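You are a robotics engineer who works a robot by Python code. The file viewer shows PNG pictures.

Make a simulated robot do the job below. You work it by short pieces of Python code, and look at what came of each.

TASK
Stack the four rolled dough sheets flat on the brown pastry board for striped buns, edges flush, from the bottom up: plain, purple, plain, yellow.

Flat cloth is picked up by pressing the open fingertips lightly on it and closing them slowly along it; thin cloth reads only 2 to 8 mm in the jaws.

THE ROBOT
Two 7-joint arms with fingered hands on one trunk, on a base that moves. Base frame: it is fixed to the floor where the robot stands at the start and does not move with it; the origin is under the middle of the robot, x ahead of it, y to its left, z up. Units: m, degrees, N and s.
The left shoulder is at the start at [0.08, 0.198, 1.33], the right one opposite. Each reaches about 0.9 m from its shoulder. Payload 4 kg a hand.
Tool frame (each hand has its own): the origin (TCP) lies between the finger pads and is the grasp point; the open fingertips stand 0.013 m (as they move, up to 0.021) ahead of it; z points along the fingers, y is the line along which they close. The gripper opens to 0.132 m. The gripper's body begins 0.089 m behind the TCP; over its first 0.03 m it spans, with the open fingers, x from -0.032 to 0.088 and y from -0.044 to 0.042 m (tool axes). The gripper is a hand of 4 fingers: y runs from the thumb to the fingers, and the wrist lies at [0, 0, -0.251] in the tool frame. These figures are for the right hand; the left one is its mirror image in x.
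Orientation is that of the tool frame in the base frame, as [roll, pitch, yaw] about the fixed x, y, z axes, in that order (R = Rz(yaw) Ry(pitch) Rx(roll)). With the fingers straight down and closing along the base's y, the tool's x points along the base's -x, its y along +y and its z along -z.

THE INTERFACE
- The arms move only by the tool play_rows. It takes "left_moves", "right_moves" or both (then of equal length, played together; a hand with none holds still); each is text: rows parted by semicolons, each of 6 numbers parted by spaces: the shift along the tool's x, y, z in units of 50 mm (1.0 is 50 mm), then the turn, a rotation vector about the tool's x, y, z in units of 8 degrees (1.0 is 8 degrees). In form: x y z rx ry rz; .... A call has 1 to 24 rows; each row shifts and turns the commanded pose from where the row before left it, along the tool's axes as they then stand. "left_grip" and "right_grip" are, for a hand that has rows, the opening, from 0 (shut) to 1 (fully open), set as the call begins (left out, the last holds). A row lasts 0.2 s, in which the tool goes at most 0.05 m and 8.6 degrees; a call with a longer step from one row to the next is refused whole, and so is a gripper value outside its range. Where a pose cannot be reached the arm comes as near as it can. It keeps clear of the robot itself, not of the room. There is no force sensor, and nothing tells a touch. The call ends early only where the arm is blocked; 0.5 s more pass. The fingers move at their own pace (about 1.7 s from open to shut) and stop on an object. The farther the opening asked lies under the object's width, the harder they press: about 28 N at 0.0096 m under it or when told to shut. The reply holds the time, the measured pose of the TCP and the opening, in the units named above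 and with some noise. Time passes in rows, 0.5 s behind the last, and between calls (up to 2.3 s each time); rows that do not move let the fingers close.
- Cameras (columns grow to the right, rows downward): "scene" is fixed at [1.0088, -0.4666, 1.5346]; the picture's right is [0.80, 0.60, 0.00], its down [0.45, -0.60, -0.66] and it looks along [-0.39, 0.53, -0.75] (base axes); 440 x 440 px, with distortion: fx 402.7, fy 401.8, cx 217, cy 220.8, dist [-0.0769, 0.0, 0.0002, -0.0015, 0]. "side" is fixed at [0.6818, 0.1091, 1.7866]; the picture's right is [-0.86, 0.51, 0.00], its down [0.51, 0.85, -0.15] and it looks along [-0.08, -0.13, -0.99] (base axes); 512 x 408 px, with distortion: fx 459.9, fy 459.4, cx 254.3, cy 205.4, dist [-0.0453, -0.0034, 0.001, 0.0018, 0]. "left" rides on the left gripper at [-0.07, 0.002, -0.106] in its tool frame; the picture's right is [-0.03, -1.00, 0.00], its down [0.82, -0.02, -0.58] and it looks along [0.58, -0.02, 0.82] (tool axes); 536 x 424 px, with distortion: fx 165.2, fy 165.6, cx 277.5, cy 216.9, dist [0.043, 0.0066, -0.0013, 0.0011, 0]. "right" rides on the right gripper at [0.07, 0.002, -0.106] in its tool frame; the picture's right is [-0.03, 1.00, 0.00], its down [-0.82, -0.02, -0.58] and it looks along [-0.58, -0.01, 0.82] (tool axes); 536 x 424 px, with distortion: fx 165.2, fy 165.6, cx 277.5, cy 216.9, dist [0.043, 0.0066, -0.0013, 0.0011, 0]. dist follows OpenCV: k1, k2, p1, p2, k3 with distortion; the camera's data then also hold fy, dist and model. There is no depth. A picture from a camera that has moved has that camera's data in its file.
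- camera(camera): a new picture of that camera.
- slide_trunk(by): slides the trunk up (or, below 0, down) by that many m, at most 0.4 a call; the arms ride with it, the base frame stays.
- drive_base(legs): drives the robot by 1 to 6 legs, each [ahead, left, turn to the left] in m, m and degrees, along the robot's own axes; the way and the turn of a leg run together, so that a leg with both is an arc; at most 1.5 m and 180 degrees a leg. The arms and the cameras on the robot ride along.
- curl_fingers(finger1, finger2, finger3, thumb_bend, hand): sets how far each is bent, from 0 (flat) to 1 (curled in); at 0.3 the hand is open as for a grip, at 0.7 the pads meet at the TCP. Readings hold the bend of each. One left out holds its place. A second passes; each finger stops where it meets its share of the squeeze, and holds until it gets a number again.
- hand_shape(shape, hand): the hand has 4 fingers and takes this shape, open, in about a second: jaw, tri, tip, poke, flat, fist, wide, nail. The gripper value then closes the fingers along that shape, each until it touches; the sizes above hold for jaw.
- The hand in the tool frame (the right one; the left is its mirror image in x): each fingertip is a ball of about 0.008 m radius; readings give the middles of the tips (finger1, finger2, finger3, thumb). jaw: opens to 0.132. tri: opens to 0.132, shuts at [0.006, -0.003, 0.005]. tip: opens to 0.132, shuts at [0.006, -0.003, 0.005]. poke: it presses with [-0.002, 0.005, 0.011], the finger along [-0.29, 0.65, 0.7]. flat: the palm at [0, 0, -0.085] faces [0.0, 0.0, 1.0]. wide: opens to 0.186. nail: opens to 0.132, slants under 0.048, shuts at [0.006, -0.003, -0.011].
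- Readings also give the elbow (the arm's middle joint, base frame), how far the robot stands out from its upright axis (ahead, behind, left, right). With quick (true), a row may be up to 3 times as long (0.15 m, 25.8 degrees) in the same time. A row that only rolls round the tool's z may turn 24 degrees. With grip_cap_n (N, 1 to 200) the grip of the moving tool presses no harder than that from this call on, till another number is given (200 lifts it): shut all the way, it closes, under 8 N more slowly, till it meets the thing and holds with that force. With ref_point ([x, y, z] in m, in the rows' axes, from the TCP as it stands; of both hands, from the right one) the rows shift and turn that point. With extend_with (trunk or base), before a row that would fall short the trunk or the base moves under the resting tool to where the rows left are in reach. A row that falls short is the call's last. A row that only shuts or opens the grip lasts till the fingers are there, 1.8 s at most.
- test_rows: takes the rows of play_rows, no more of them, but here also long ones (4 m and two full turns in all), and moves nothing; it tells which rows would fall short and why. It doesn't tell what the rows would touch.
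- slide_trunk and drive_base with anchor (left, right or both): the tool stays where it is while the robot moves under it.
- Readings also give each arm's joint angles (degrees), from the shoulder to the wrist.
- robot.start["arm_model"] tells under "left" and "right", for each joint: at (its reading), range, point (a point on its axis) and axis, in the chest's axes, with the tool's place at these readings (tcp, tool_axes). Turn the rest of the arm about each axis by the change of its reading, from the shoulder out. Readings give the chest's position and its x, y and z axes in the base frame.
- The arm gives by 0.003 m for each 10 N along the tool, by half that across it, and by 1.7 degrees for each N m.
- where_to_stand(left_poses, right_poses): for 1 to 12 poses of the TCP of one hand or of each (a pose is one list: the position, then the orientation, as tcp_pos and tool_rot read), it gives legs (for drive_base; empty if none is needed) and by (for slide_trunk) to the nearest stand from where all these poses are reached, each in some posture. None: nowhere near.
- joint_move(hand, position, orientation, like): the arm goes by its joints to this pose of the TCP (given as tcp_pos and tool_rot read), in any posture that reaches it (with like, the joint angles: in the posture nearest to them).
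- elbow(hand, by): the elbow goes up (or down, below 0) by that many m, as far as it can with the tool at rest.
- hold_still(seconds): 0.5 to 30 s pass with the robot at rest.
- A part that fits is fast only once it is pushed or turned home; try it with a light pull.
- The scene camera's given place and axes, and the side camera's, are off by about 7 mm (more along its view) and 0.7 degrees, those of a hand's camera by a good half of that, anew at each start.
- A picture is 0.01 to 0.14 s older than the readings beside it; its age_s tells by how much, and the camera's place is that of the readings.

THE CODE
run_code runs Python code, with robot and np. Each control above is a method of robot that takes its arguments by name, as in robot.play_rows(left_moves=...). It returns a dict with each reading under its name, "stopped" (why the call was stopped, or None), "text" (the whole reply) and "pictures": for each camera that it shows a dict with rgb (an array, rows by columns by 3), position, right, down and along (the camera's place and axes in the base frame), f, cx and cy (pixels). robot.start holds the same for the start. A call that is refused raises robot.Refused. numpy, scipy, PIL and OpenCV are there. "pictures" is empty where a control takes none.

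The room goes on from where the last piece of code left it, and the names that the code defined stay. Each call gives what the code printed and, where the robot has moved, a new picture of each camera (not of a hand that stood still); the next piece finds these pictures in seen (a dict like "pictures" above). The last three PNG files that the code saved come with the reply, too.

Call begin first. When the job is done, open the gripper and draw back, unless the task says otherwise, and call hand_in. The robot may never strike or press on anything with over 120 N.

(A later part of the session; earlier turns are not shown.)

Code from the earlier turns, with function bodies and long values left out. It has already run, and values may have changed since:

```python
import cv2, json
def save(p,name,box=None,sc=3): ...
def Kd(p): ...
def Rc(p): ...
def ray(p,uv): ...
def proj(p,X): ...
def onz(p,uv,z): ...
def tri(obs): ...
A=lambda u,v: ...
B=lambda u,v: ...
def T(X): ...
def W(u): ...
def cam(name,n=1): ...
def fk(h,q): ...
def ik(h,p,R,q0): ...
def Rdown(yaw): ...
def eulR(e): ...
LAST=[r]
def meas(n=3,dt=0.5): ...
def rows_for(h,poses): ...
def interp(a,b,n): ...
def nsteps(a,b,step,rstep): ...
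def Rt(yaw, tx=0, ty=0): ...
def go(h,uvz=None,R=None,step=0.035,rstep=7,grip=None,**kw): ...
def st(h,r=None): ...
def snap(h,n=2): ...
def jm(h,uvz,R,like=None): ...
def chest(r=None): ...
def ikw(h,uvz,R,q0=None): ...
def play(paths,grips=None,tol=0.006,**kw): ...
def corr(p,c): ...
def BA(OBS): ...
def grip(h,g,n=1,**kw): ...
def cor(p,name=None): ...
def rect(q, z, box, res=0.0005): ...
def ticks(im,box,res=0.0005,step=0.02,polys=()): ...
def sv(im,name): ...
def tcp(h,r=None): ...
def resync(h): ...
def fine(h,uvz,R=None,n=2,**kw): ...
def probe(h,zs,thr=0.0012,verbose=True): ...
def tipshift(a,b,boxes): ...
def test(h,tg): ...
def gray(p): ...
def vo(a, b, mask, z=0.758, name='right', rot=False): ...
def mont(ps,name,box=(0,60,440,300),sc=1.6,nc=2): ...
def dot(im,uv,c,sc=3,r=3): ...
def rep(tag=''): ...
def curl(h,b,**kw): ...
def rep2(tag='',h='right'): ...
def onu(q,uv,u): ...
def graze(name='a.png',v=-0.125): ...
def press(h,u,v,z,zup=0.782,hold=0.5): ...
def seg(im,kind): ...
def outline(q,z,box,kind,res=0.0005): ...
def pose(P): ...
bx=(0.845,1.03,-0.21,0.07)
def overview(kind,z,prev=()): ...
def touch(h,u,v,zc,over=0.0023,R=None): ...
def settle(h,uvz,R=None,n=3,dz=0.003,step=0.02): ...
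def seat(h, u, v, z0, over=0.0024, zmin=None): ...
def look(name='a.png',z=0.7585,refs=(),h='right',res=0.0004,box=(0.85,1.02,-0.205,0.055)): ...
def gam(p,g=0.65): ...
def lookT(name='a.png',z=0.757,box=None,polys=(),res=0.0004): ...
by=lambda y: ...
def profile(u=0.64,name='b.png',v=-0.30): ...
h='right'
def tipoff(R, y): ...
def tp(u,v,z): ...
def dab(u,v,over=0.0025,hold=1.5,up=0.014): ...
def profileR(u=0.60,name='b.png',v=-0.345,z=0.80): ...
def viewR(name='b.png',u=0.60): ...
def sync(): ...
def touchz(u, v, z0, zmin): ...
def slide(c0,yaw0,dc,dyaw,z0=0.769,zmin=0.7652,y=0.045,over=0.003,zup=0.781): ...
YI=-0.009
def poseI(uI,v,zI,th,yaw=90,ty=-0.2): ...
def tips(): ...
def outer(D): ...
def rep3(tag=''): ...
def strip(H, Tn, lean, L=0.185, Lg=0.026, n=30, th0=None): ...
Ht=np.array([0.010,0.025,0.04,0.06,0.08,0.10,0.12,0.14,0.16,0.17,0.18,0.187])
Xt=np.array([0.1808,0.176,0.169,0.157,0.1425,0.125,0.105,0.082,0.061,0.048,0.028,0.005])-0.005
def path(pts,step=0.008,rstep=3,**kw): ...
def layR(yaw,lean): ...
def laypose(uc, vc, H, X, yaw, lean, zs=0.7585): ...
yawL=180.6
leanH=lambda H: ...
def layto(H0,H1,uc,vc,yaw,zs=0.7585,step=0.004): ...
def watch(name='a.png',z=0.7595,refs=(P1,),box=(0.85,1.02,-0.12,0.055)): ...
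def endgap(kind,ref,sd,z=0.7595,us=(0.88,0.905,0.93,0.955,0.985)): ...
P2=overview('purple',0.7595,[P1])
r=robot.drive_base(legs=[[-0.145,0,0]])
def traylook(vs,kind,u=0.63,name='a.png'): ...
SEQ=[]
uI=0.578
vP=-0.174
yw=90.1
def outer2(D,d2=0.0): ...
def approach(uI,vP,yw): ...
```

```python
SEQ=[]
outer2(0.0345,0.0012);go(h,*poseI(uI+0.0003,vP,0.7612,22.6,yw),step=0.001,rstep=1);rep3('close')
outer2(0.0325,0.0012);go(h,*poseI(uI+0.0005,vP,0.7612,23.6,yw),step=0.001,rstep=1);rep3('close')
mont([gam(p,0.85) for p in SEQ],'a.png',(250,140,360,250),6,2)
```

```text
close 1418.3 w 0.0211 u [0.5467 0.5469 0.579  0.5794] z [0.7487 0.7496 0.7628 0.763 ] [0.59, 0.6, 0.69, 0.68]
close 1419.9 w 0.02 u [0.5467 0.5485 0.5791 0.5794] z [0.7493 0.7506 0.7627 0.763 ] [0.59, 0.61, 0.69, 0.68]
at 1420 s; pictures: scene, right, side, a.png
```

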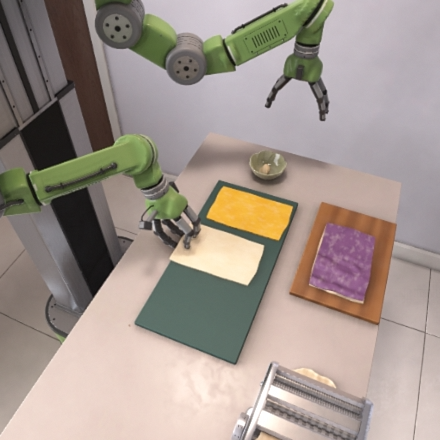

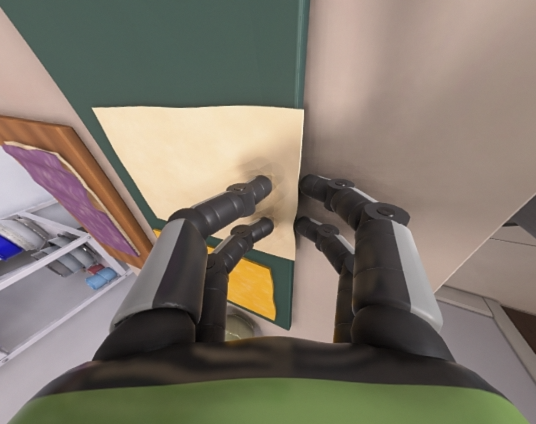

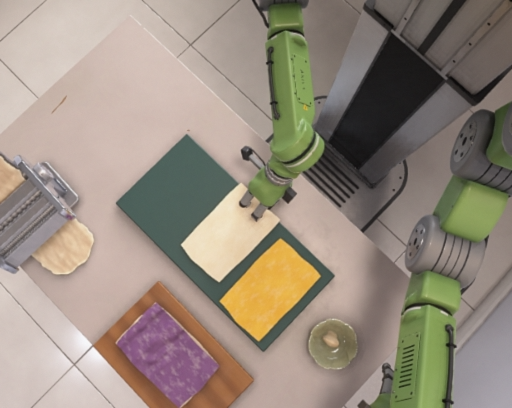

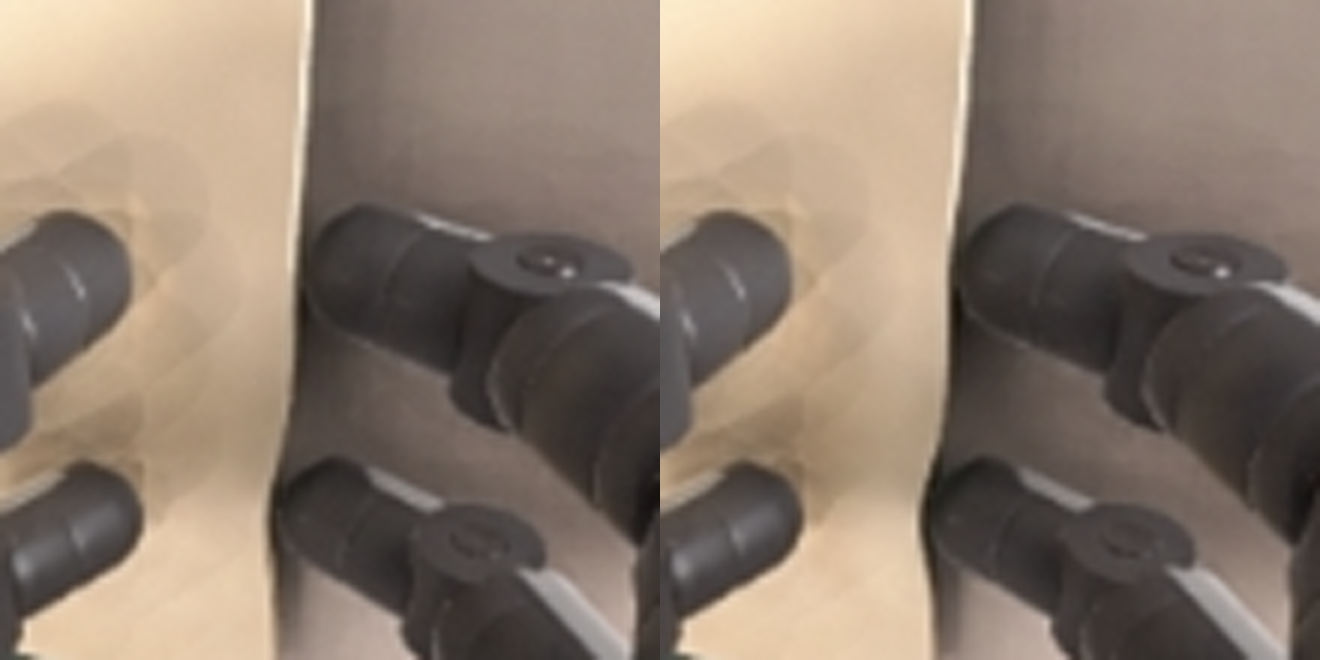

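```python
SEQ=[]
uI=0.5785
for th in (14,4):
    go(h,*poseI(uI,vP,0.7612,th,yw),step=0.001,rstep=1.5);rep3('th%d'%th)
for th,D in ((-5,0.032),(-12,0.031),(-19,0.030),(-19,0.0275)):
    outer2(D,0.001);go(h,*poseI(uI,vP,0.7612,th,yw),step=0.001,rstep=1.5);rep3('th%d'%th)
mont([gam(p,0.9) for p in SEQ],'a.png',(240,100,360,270),3.2,3)
```

```text
th14 1421.6 w 0.02 u [0.5442 0.5463 0.5799 0.5786] z [0.7519 0.7547 0.7618 0.7619] [0.6, 0.61, 0.68, 0.68]
th4 1423.4 w 0.0201 u [0.5455 0.5471 0.5815 0.5802] z [0.7599 0.7613 0.7624 0.7628] [0.6, 0.61, 0.68, 0.68]
th-5 1425.7 w 0.0201 u [0.5458 0.5475 0.5814 0.5806] z [0.7647 0.7658 0.7632 0.7624] [0.6, 0.61, 0.68, 0.68]
th-12 1427.8 w 0.0184 u [0.5482 0.5508 0.581  0.5809] z [0.7696 0.7709 0.7633 0.7632] [0.61, 0.62, 0.69, 0.68]
th-19 1429.9 w 0.0158 u [0.5493 0.5512 0.5783 0.5794] z [0.7712 0.7729 0.7618 0.7614] [0.62, 0.62, 0.69, 0.68]
th-19 1431.0 w 0.0141 u [0.5512 0.5516 0.5781 0.5792] z [0.7717 0.7704 0.7618 0.7614] [0.63, 0.64, 0.69, 0.68]
at 1431 s; pictures: scene, right, side, a.png
```

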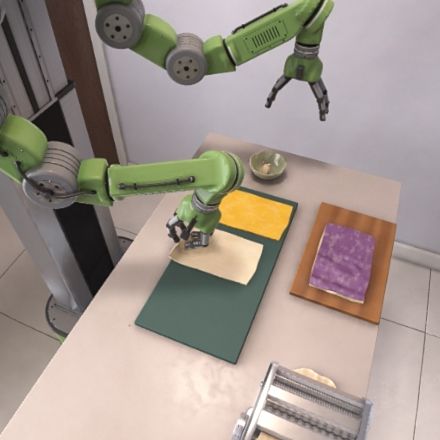

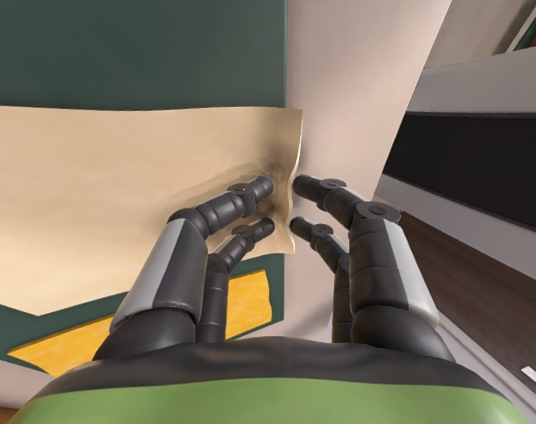

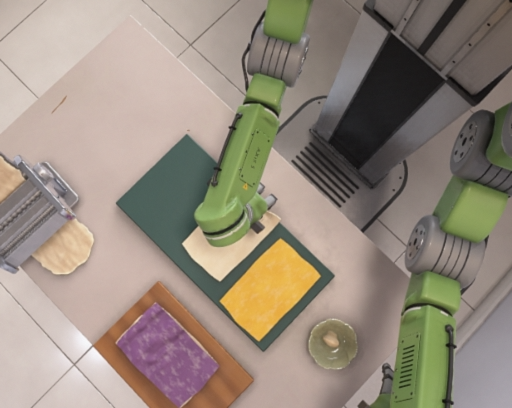

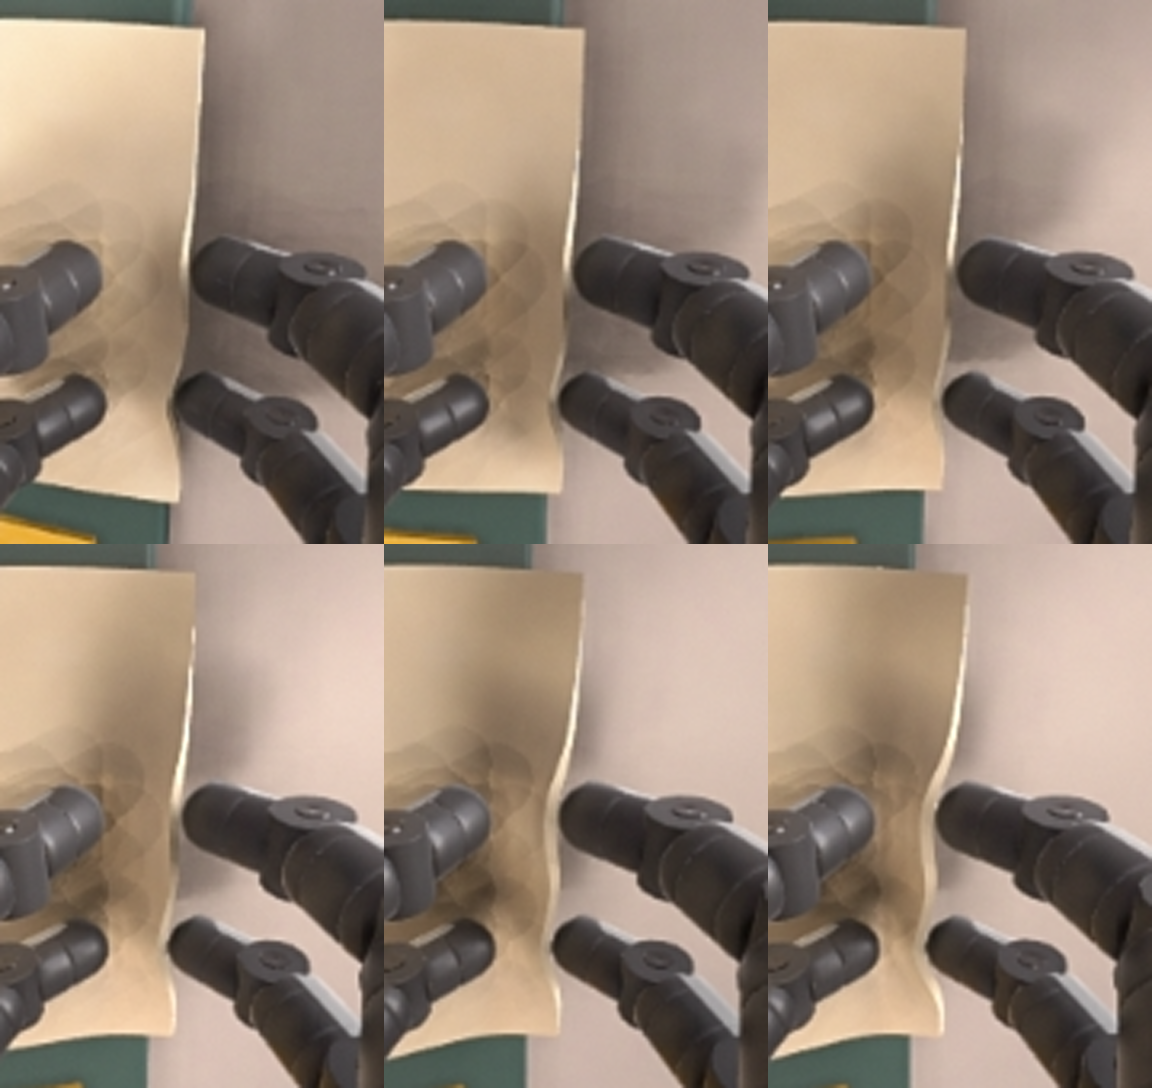

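```python
SEQ=[]
outer2(0.026,0.0005);go(h,*poseI(uI,vP,0.7612,-11,yw),step=0.001,rstep=1.5);rep3('a')
go(h,*poseI(uI,vP,0.7617,-2,yw),step=0.001,rstep=1.5);rep3('b')
outer2(0.023,0.0);rep3('c')
mont([gam(p,0.9) for p in SEQ],'a.png',(240,100,360,270),3.7,3)
sc=cam('scene',4);save(sc,'b.png',(150,200,230,290),8)
```

```text
a 1433.4 w 0.0121 u [0.5529 0.5519 0.5782 0.5793] z [0.7674 0.7684 0.762  0.762 ] [0.64, 0.64, 0.7, 0.68]
b 1435.0 w 0.0126 u [0.5495 0.5483 0.5753 0.5765] z [0.7634 0.7644 0.7623 0.7621] [0.64, 0.64, 0.7, 0.69]
c 1435.8 w 0.0088 u [0.5523 0.5515 0.5753 0.5765] z [0.7623 0.7639 0.7623 0.7621] [0.66, 0.66, 0.7, 0.69]
at 1436 s; pictures: scene, right, side, a.png, b.png
```

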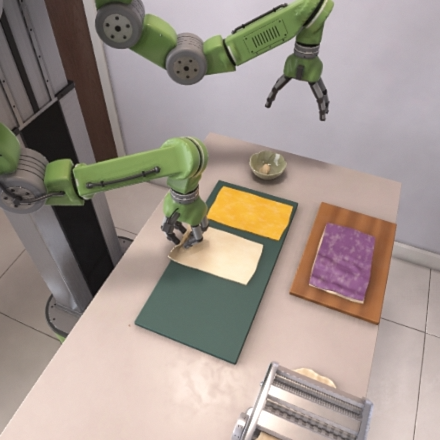

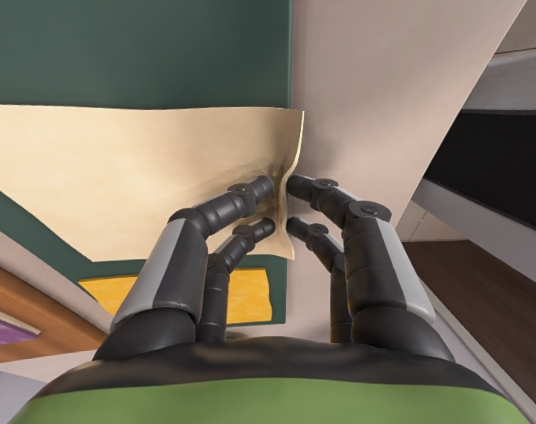

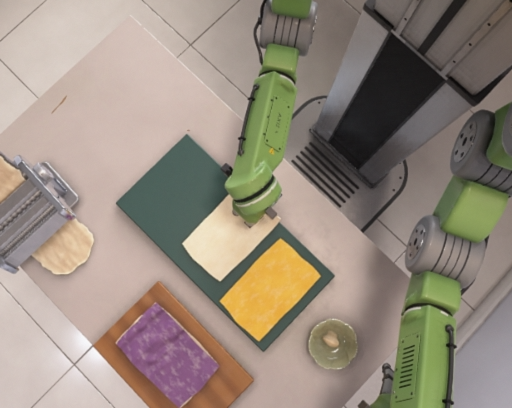

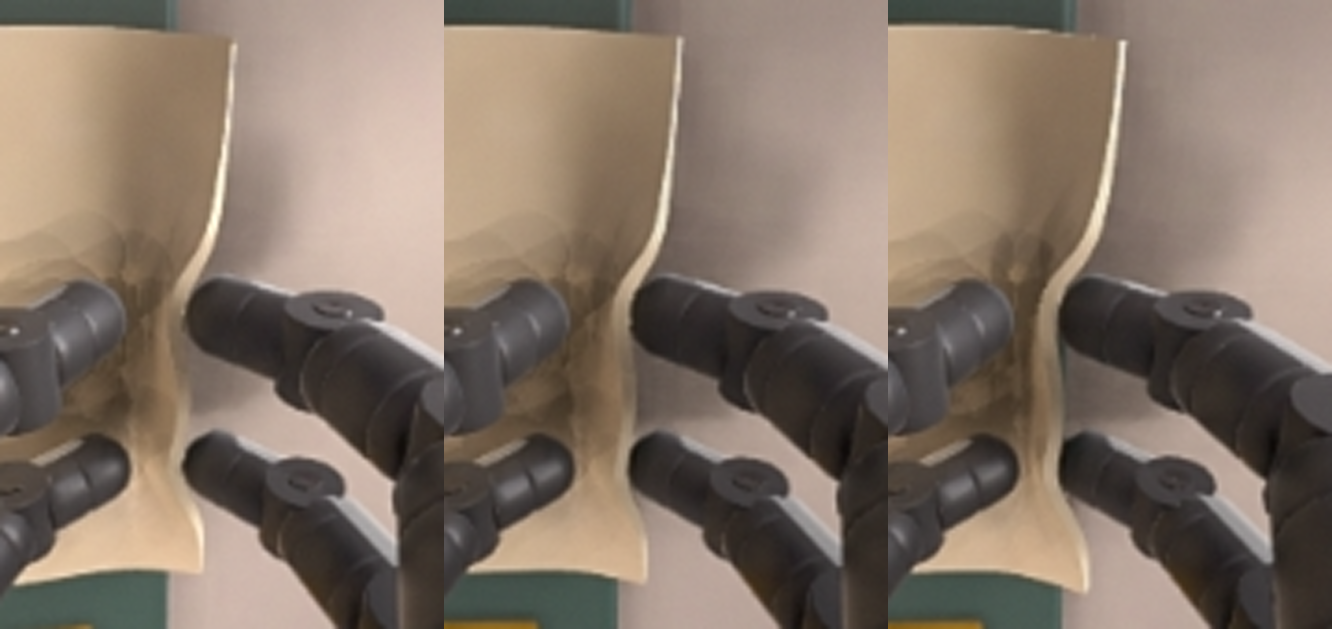

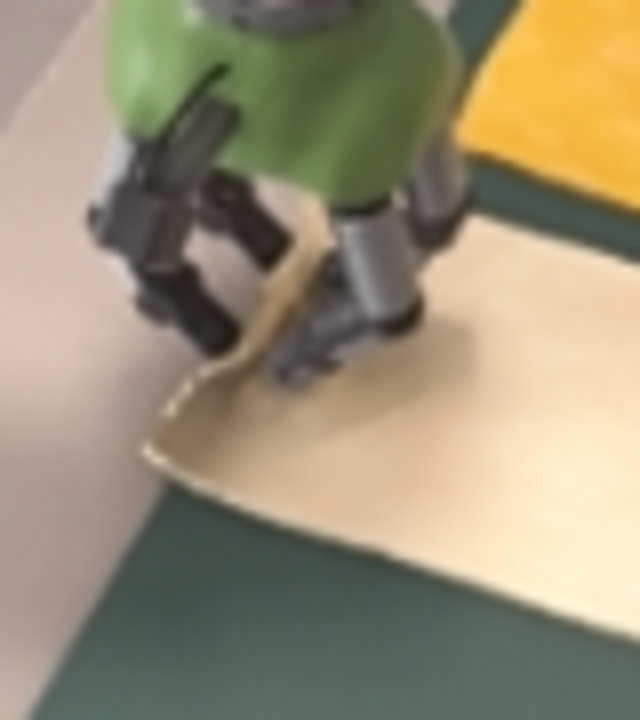

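```python
def farend(vs,kind,n=4):
    sd=cam('side',n);q=cor(sd,'side');bo=(0.69,0.781,vs-0.072,vs+0.072)
    im=rect(q,0.7555,bo,0.0005);Rr_=cv2.GaussianBlur(im[...,0],(0,0),1.0)
    mk=(Rr_>165).astype(np.uint8);cs,_=cv2.findContours(mk,cv2.RETR_EXTERNAL,cv2.CHAIN_APPROX_NONE);c=max(cs,key=cv2.contourArea)[:,0].astype(float)
    O=np.c_[bo[1]-c[:,1]*0.0005,bo[3]-c[:,0]*0.0005]
    l=O[np.argmax(O[:,0]+O[:,1])];r=O[np.argmax(O[:,0]-O[:,1])];print('far corners',l,r,'bulge',O[:,0].max());return l,r
farend(vP,'plain');print(tips())
pl=snap('left',4);px=proj(cor(pl),W([0.565,vP,0.765]));print(px);save(gam(pl),'a.png',(int(px[0])-35,int(px[1])-35,int(px[0])+35,int(px[1])+35),10)
```

```text
far corners [ 0.7445 -0.1165] [ 0.744  -0.2335] bulge 0.751
[[ 0.5523 -0.1901  0.7623]
 [ 0.5515 -0.1543  0.7639]
 [ 0.5753 -0.1534  0.7623]
 [ 0.5765 -0.1912  0.7621]]
[226.7884 299.9057]
at 1437 s; pictures: scene, side, a.png
```

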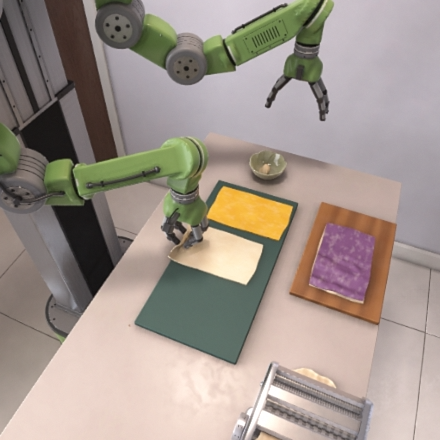

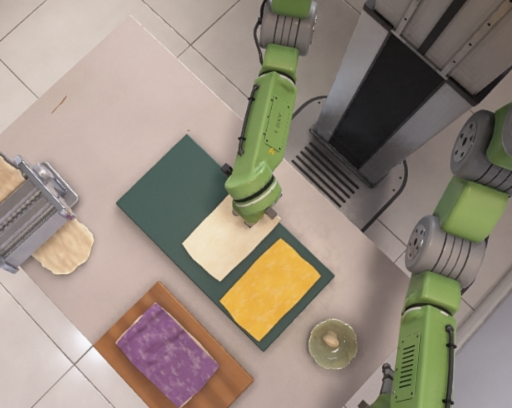

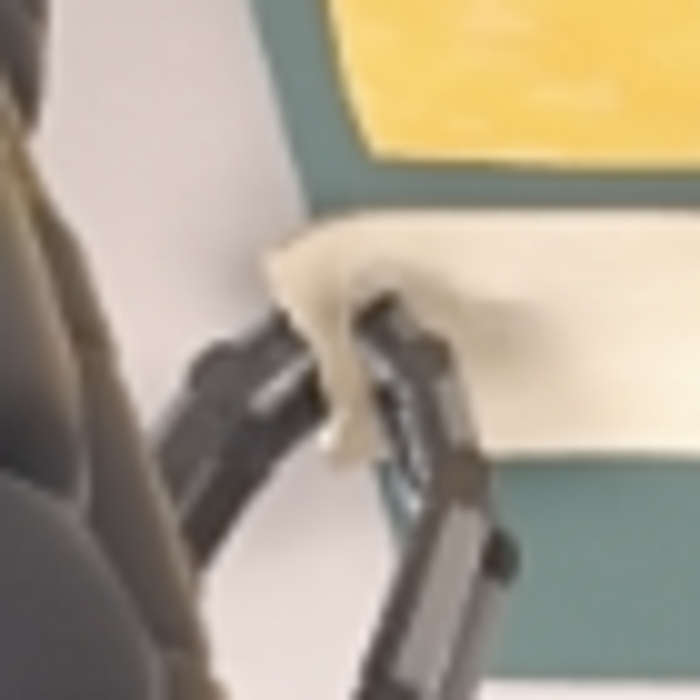

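```python
SEQ=[]
go(h,*poseI(uI,vP,0.7622,1,yw),step=0.001,rstep=1.5)
outer2(0.0205,0.0);rep3('D20')
outer2(0.018,0.0);rep3('D18')
go(h,*poseI(uI,vP,0.7640,0,yw),step=0.001,rstep=1.5)
curl(h,0.705);rep3('0.70')
curl(h,0.72);rep3('0.72')
mont([gam(p,0.9) for p in SEQ],'a.png',(230,100,340,270),3.1,4)
sc=cam('scene',4);save(sc,'b.png',(150,200,230,290),8)
l,r=farend(vP,'plain');m,rs=meas(3);G=T(m[h][0]);print(G,'X',(l[0]+r[0])/2-G[0])
```

```text
D20 1438.4 w 0.008 u [0.5524 0.5538 0.5747 0.5764] z [0.7603 0.7624 0.7625 0.7622] [0.66, 0.67, 0.7, 0.68]
D18 1439.3 w 0.0058 u [0.5546 0.556  0.575  0.5763] z [0.7615 0.7617 0.7631 0.7623] [0.68, 0.68, 0.7, 0.68]
0.70 1441.1 w 0.0032 u [0.5599 0.5577 0.5772 0.5771] z [0.7633 0.7628 0.7631 0.7639] [0.69, 0.69, 0.69, 0.7]
0.72 1442.0 w 0.0018 u [0.5594 0.5576 0.5771 0.5762] z [0.7633 0.7642 0.7639 0.7637] [0.69, 0.69, 0.7, 0.7]
far corners [ 0.7445 -0.116 ] [ 0.7435 -0.234 ] bulge 0.751
[ 0.5684 -0.174   0.7685] X 0.1755520344852628
at 1444 s; pictures: scene, right, side, a.png, b.png
```

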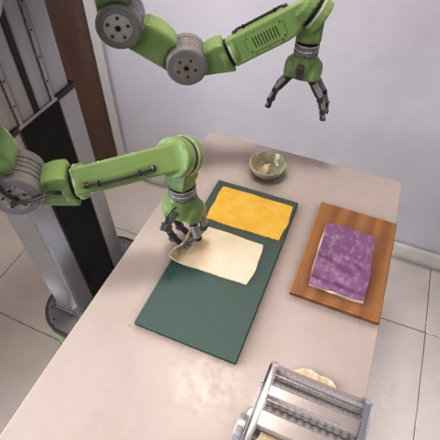

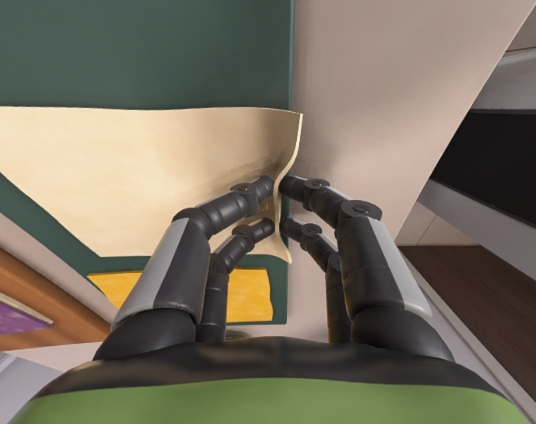

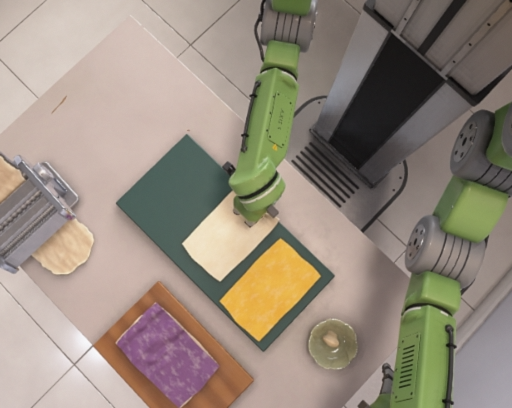

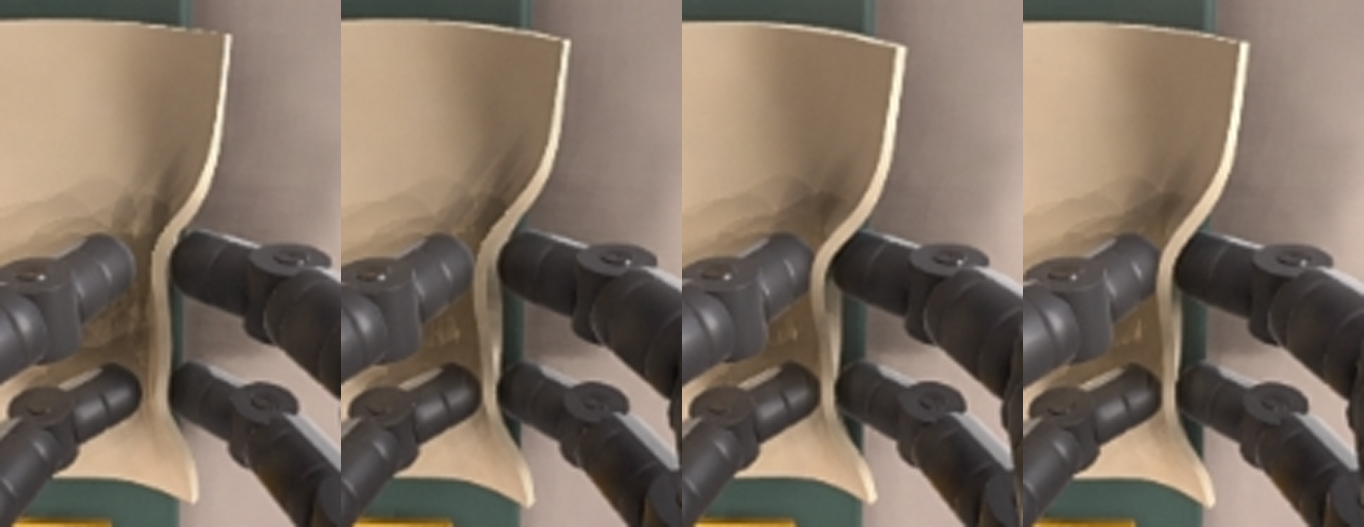

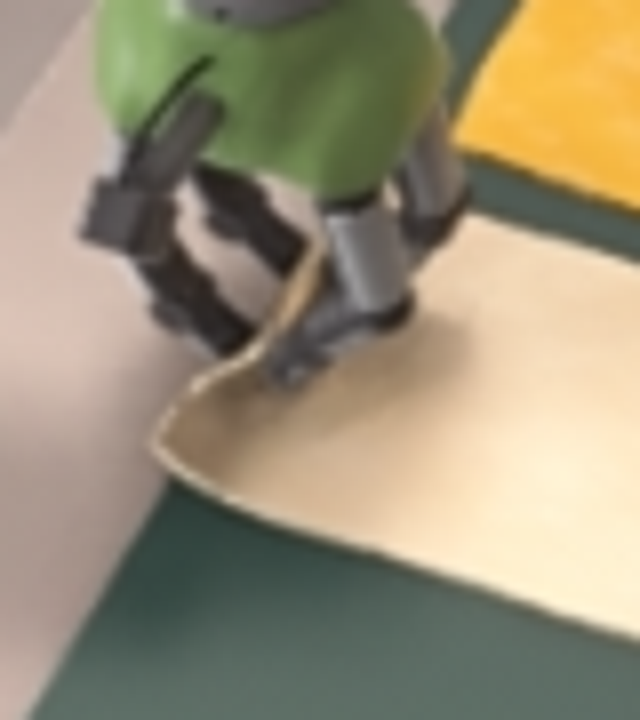

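```python
SEQ=[]
u0=G[0];R90=Rt(yw)
pts=[([u0+max(0,0.172-X),vP,0.7608+H],R90) for H,X in zip(Ht[1:],Xt[1:])]
path(pts[:3]);rep3('low');sc0=cam('scene',2)
path(pts[3:6]);rep3('mid');sc1=cam('scene',2)
mont([sc0,sc1],'b.png',(140,150,290,310),4.2,2)
mont([gam(p,0.9) for p in SEQ],'a.png',(130,60,400,300),2.4,2)
```

```text
low 1445.8 w 0.0018 u [0.5789 0.5771 0.5966 0.5957] z [0.8153 0.8162 0.8159 0.8157] [0.69, 0.69, 0.7, 0.7]
mid 1448.7 w 0.0018 u [0.6306 0.6288 0.6483 0.6474] z [0.8745 0.8754 0.8751 0.8749] [0.69, 0.69, 0.7, 0.7]
at 1449 s; pictures: scene, right, side, b.png, a.png
```

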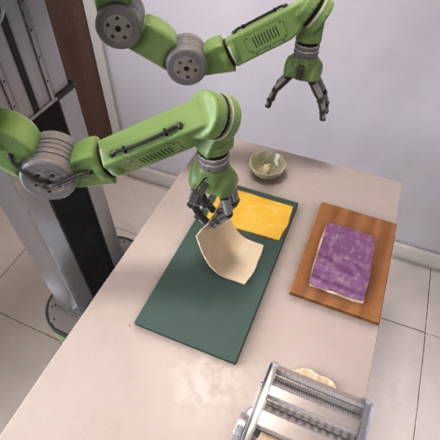

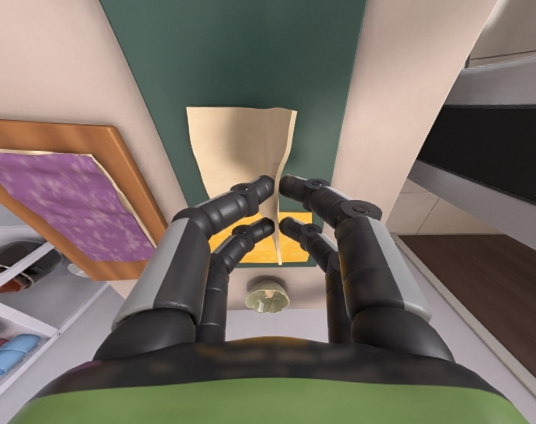

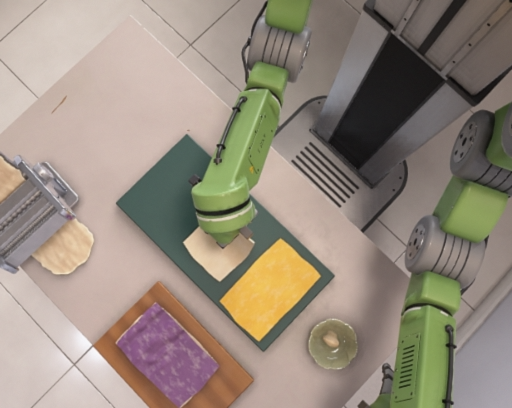

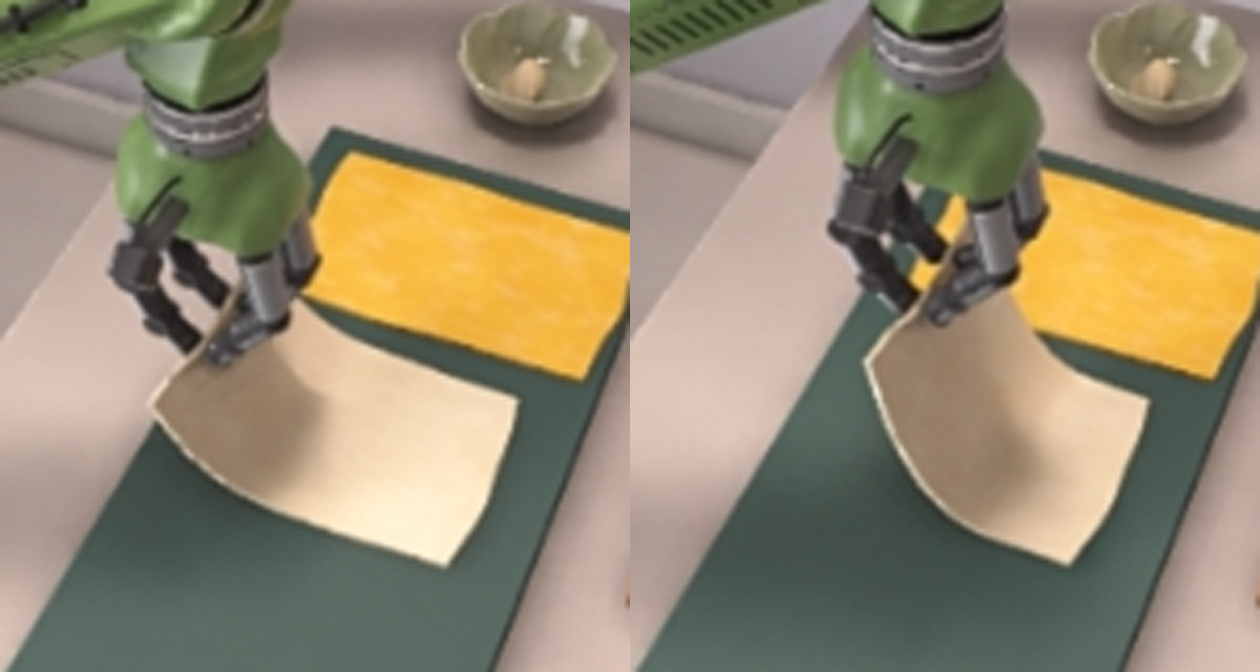

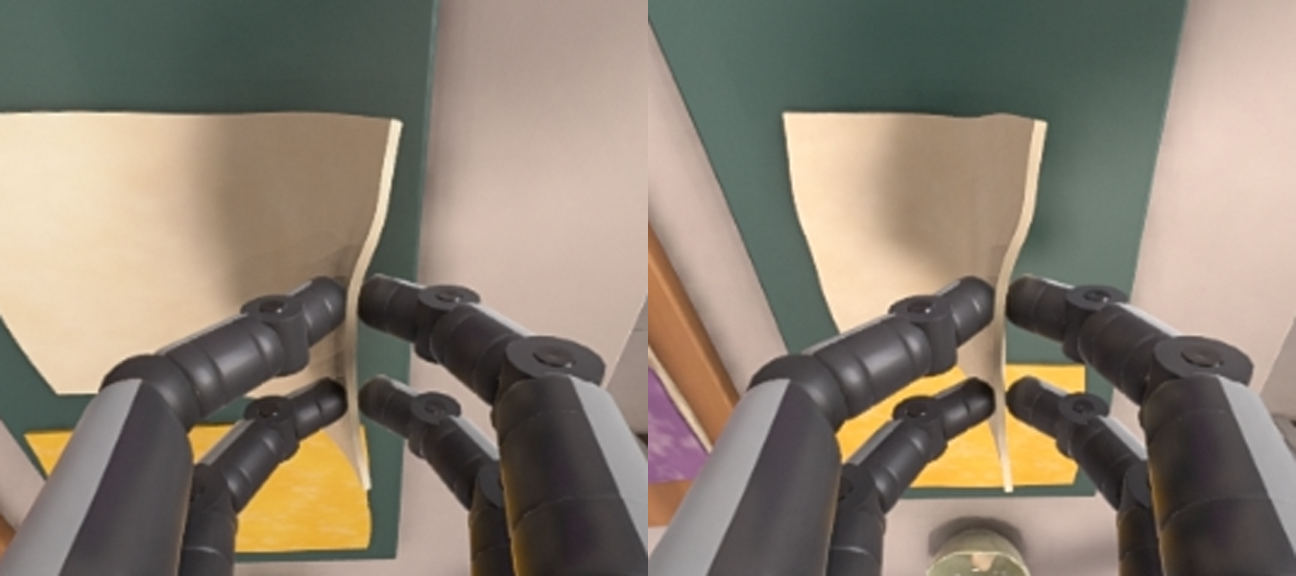

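```python
SEQ=[]
path(pts[6:-1]+[([0.735,vP,0.968],R90),([0.735,vP,0.988],R90)]);LAST[0]=robot.hold_still(seconds=1);rep3('up')
r=robot.drive_base(legs=[[0.145,0,0]],anchor='right');print(r['stopped']);sync()
dz=1.325-T(LAST[0]['chest position'])[2]
if abs(dz)>0.008: r=robot.slide_trunk(by=float(dz-0.008),anchor='right');sync()
sd=cam('side',4);O=outline(cor(sd,'side'),0.7595,bx,'purple');print(pose(O));print(pose(P2['side']))
tg=[([0.82,-0.13,0.988],Rt(125)),([0.90,-0.05,0.988],Rt(160)),([0.931,0.022,0.988],Rt(yawL))]+[laypose(0.932,0.012,H,X+0.002,yawL,leanH(H),0.7605) for H,X in zip(Ht[::-1],Xt[::-1])]
test(h,tg)
```

```text
up 1456.1 w 0.0018 u [0.7263 0.7244 0.7439 0.7431] z [0.9809 0.9818 0.9815 0.9813] [0.69, 0.69, 0.7, 0.7]
None
chest [ 0.3979 -0.1358  1.3395] elbow [ 0.4878 -0.326   1.1329]
right t 1463.8 uvz [ 0.7355 -0.1733  0.9867] err mm [0. 0. 0.] rot err [-0. -0. -0.] w 0.0018 q [-32. -48.  92.  73. 109. 161. -40.]
chest [ 0.397  -0.1348  1.3304] elbow [ 0.4894 -0.3212  1.1278]
right t 1467.9 uvz [ 0.7356 -0.173   0.986 ] err mm [ 0.  0. -0.] rot err [-0. -0. -0.] w 0.0018 q [-32. -49.  94.  73. 106. 164. -43.]
{'c': array([ 0.9357, -0.0862]), 'ang': np.float64(90.8551417242723), 'area': 23747.75, 'corners': array([[ 0.8745,  0.008 ],
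       [ 0.993 ,  0.008 ],
       [ 0.9955, -0.179 ],
       [ 0.876 , -0.181 ]])}
{'c': array([ 0.9357, -0.0861]), 'ang': np.float64(90.8102353627962), 'area': 23800.25, 'corners': array([[ 0.875 ,  0.009 ],
       [ 0.993 ,  0.0085],
       [ 0.9955, -0.179 ],
       [ 0.8755, -0.1805]])}
every row is in reach
right fingertips at the last pose, as now bent (base frame): [[0.965, 0.07, 0.77], [0.93, 0.06, 0.77], [0.925, 0.078, 0.773], [0.962, 0.085, 0.773]]
at 1471 s; pictures: scene, right, left, side
```

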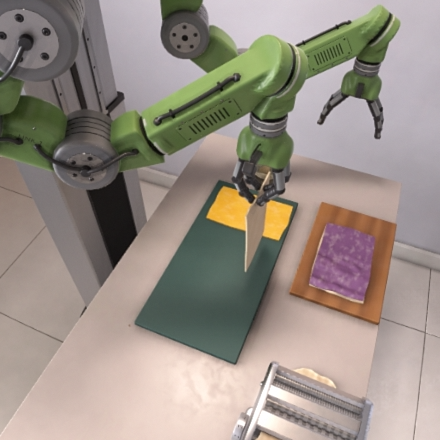

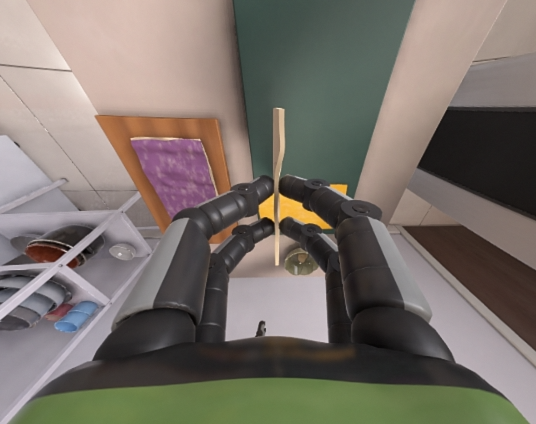

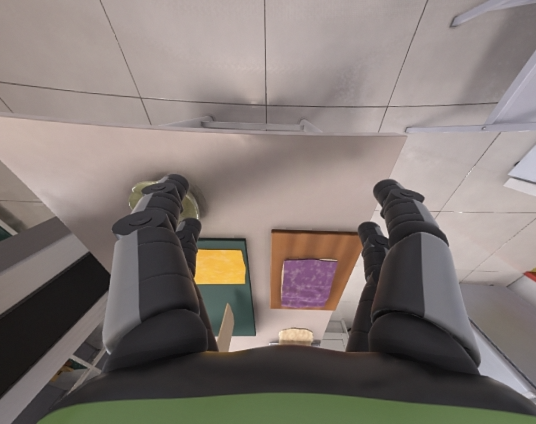

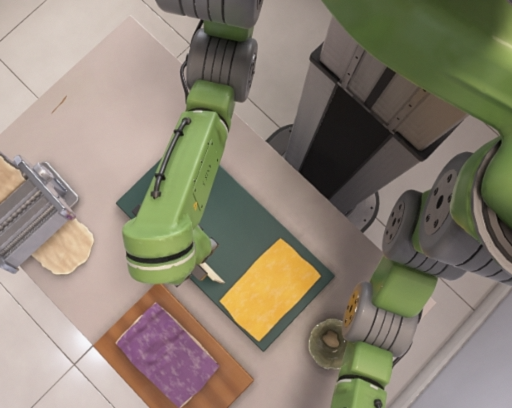

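```python
path([([0.82,-0.13,0.988],Rt(125)),([0.90,-0.05,0.988],Rt(160)),([0.9314,0.0215,0.988],Rt(yawL))],step=0.012,rstep=3.5)
print(settle(h,[0.9314,0.0215,0.965],Rt(yawL)));LAST[0]=robot.hold_still(seconds=2);st(h)
pl=snap('left',4);pr=snap(h,3);sc=cam('scene',4)
save(gam(pl,1),'a.png',(260,230,380,320),10)
save(gam(sc,1),'b.png',(300,180,400,270),10)
```

```text
[-0.18  0.71  0.17 -0.07  0.2   0.17]
right t 1485.6 uvz [0.9307 0.0224 0.9648] err mm [-0.7  0.9 -0.2] rot err [-0.1  0.2  0.2] w 0.0014 q [-38.  35.  44.  22. 135. 126. -97.]
at 1493 s; pictures: scene, right, side, a.png, b.png
```

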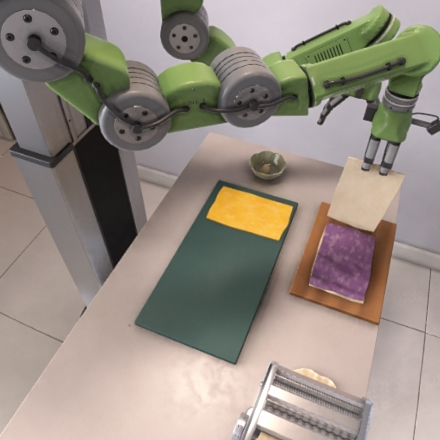

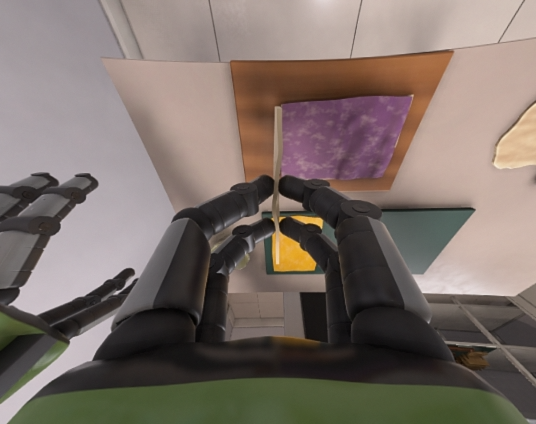

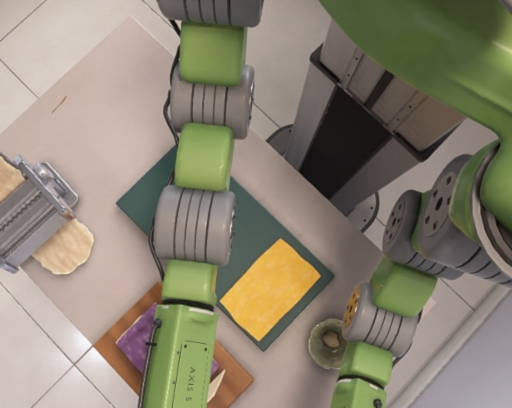

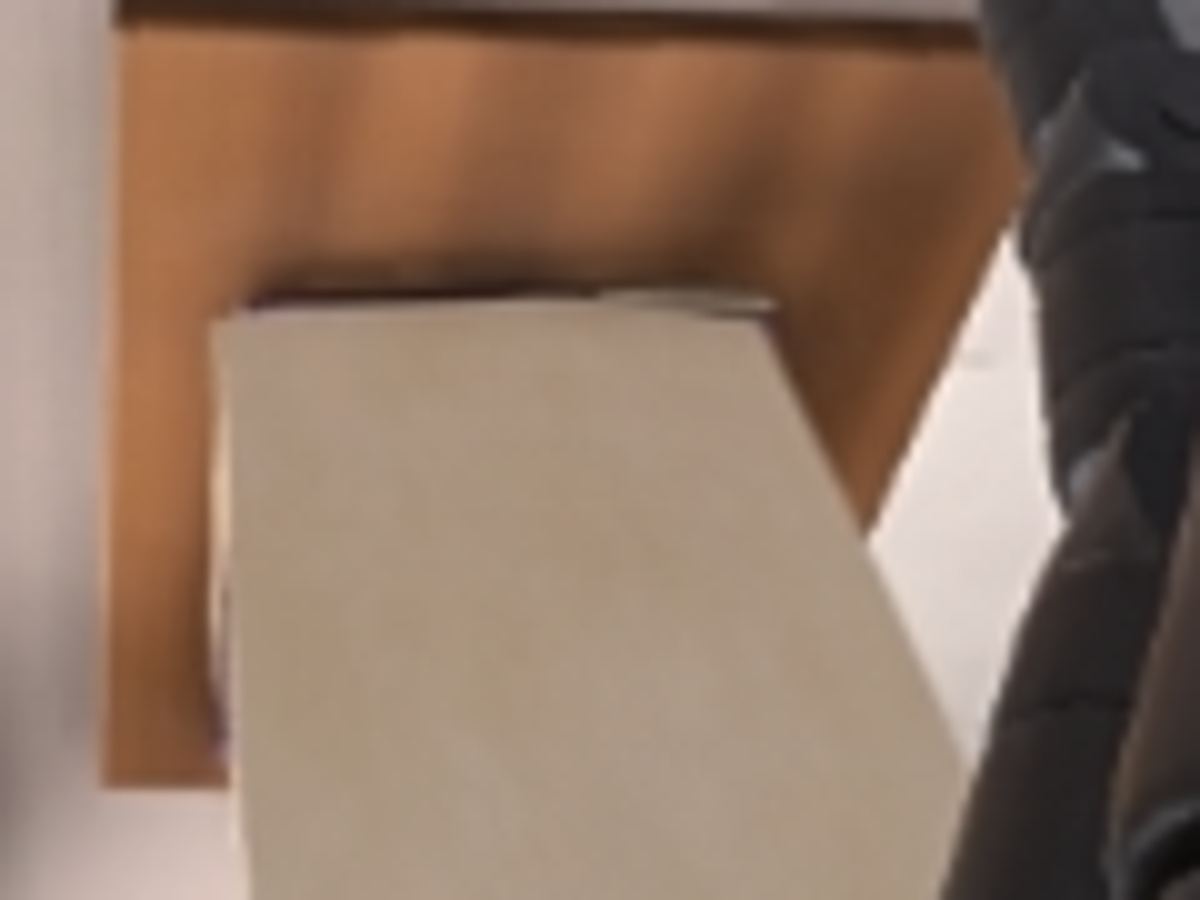

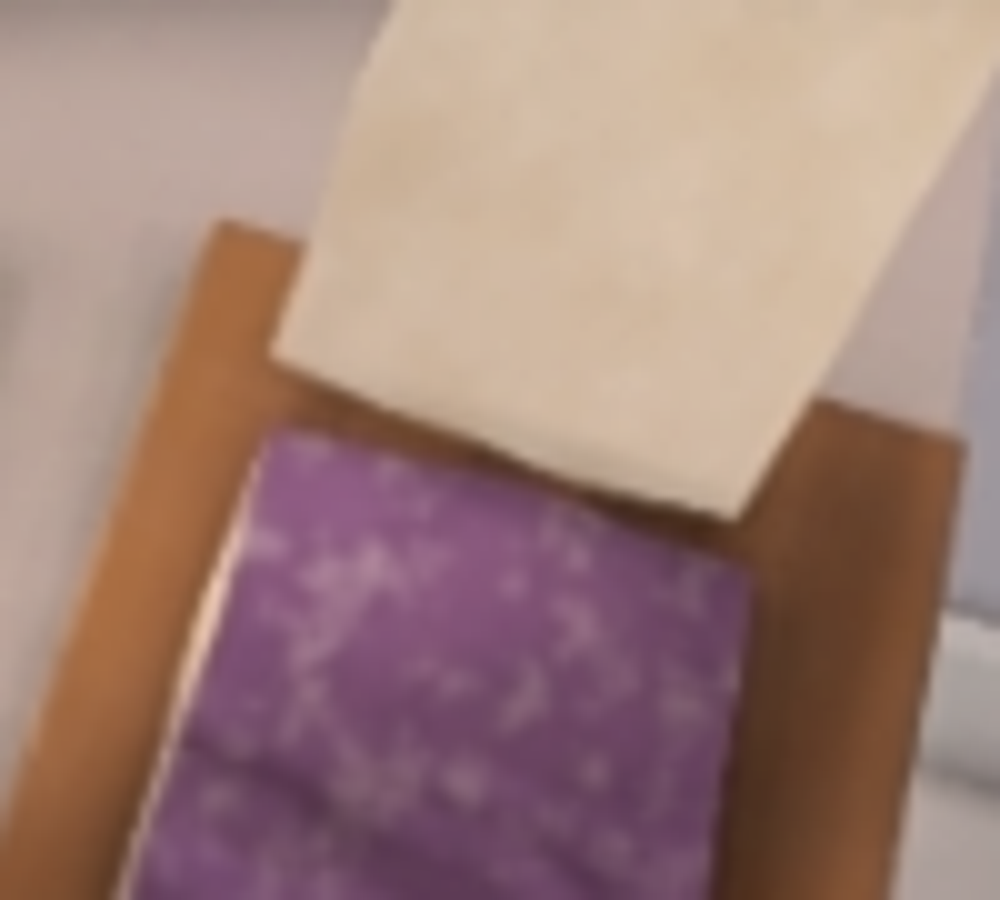

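```python
L_=cor(pl);S_=cor(sc,'scene')
def tri2(nm,a,b,oa=(260,230),ob=(300,180),s=10):
    X,e=tri([(L_,np.array(a)/s+oa-0.5),(S_,np.array(b)/s+ob-0.5)]);print(nm,T(X),np.round(e,4));return T(X)
tri2('hang near',(215,322),(270,355));tri2('hang far',(762,321),(738,521));tri2('stack near',(240,305),(267,428));tri2('stack far',(778,312),(753,570))
m,rs=meas(3);print(T(m[h][0]))
```

```text
hang near [0.8638 0.0223 0.7762] [0.0017 0.0017]
hang far [0.9842 0.0189 0.7694] [0.001 0.001]
stack near [0.8692 0.0114 0.7619] [0.0009 0.0009]
stack far [0.9914 0.0124 0.7611] [0.0009 0.0009]
[0.9307 0.0224 0.9648]
at 1495 s; pictures: scene, side
```

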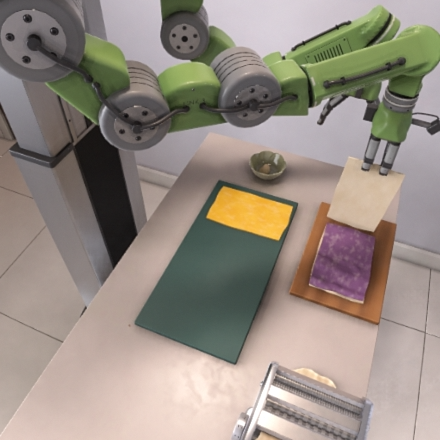

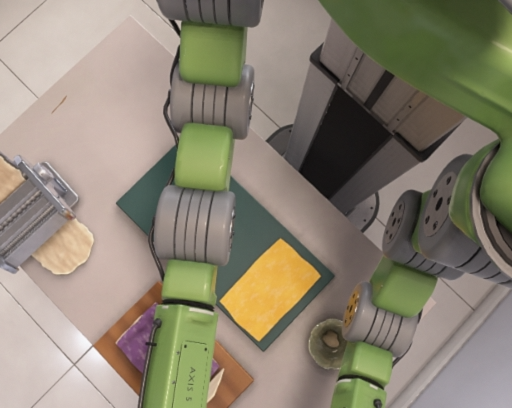

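```python
def rectV(q,v,box,res=0.0005):
    u0,u1,z0,z1=box;us=np.arange(u0,u1,res);zs=np.arange(z1,z0,-res);Z,U=np.meshgrid(zs,us,indexing='ij')
    X=W(np.stack([U.ravel(),np.full(U.size,v),Z.ravel()],1))
    Xc=(X-q['position'])@Rc(q);x=Xc[:,0]/Xc[:,2];y=Xc[:,1]/Xc[:,2];k1,k2,p1,p2,k3=q['dist'];r2=x*x+y*y;d=1+k1*r2+k2*r2*r2
    mx=(q['f']*(x*d+2*p1*x*y+p2*(r2+2*x*x))+q['cx']);my=(q['fy']*(y*d+p1*(r2+2*y*y)+2*p2*x*y)+q['cy'])
    im=cv2.remap(np.asarray(q['rgb'],np.float32),mx.reshape(U.shape).astype(np.float32),my.reshape(U.shape).astype(np.float32),cv2.INTER_CUBIC)
    im=np.clip(im,0,255).astype(np.uint8).copy()
    for u in np.arange(np.ceil(u0/0.02)*0.02,u1,0.02):
        x=int(round((u-u0)/res));cv2.line(im,(x,0),(x,im.shape[0]),(0,0,255),1) if abs(u-0.86)<1e-6 or abs(u-1.0)<1e-6 else cv2.line(im,(x,0),(x,10),(0,0,255),1);cv2.putText(im,'%.2f'%u,(x-14,22),0,0.35,(0,0,255),1)
    for z in np.arange(np.ceil(z0/0.02)*0.02,z1,0.02):
        y=int(round((z1-z)/res));cv2.line(im,(0,y),(10,y),(0,0,255),1);cv2.putText(im,'%.2f'%z,(12,y+4),0,0.35,(0,0,255),1)
    return im
bV=(0.83,1.03,0.75,1.0)
sc2=cam('scene',5);pl2=snap('left',3)
sv(np.hstack([rectV(q,0.0215,bV,0.00035) for q in (cor(sc2,'scene'),cor(pl2))]),'a.png');print(LAST[0]['right_grip_width'],LAST[0]['t'])
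```

```text
0.0014 1496.2
at 1496 s; pictures: scene, side, a.png
```

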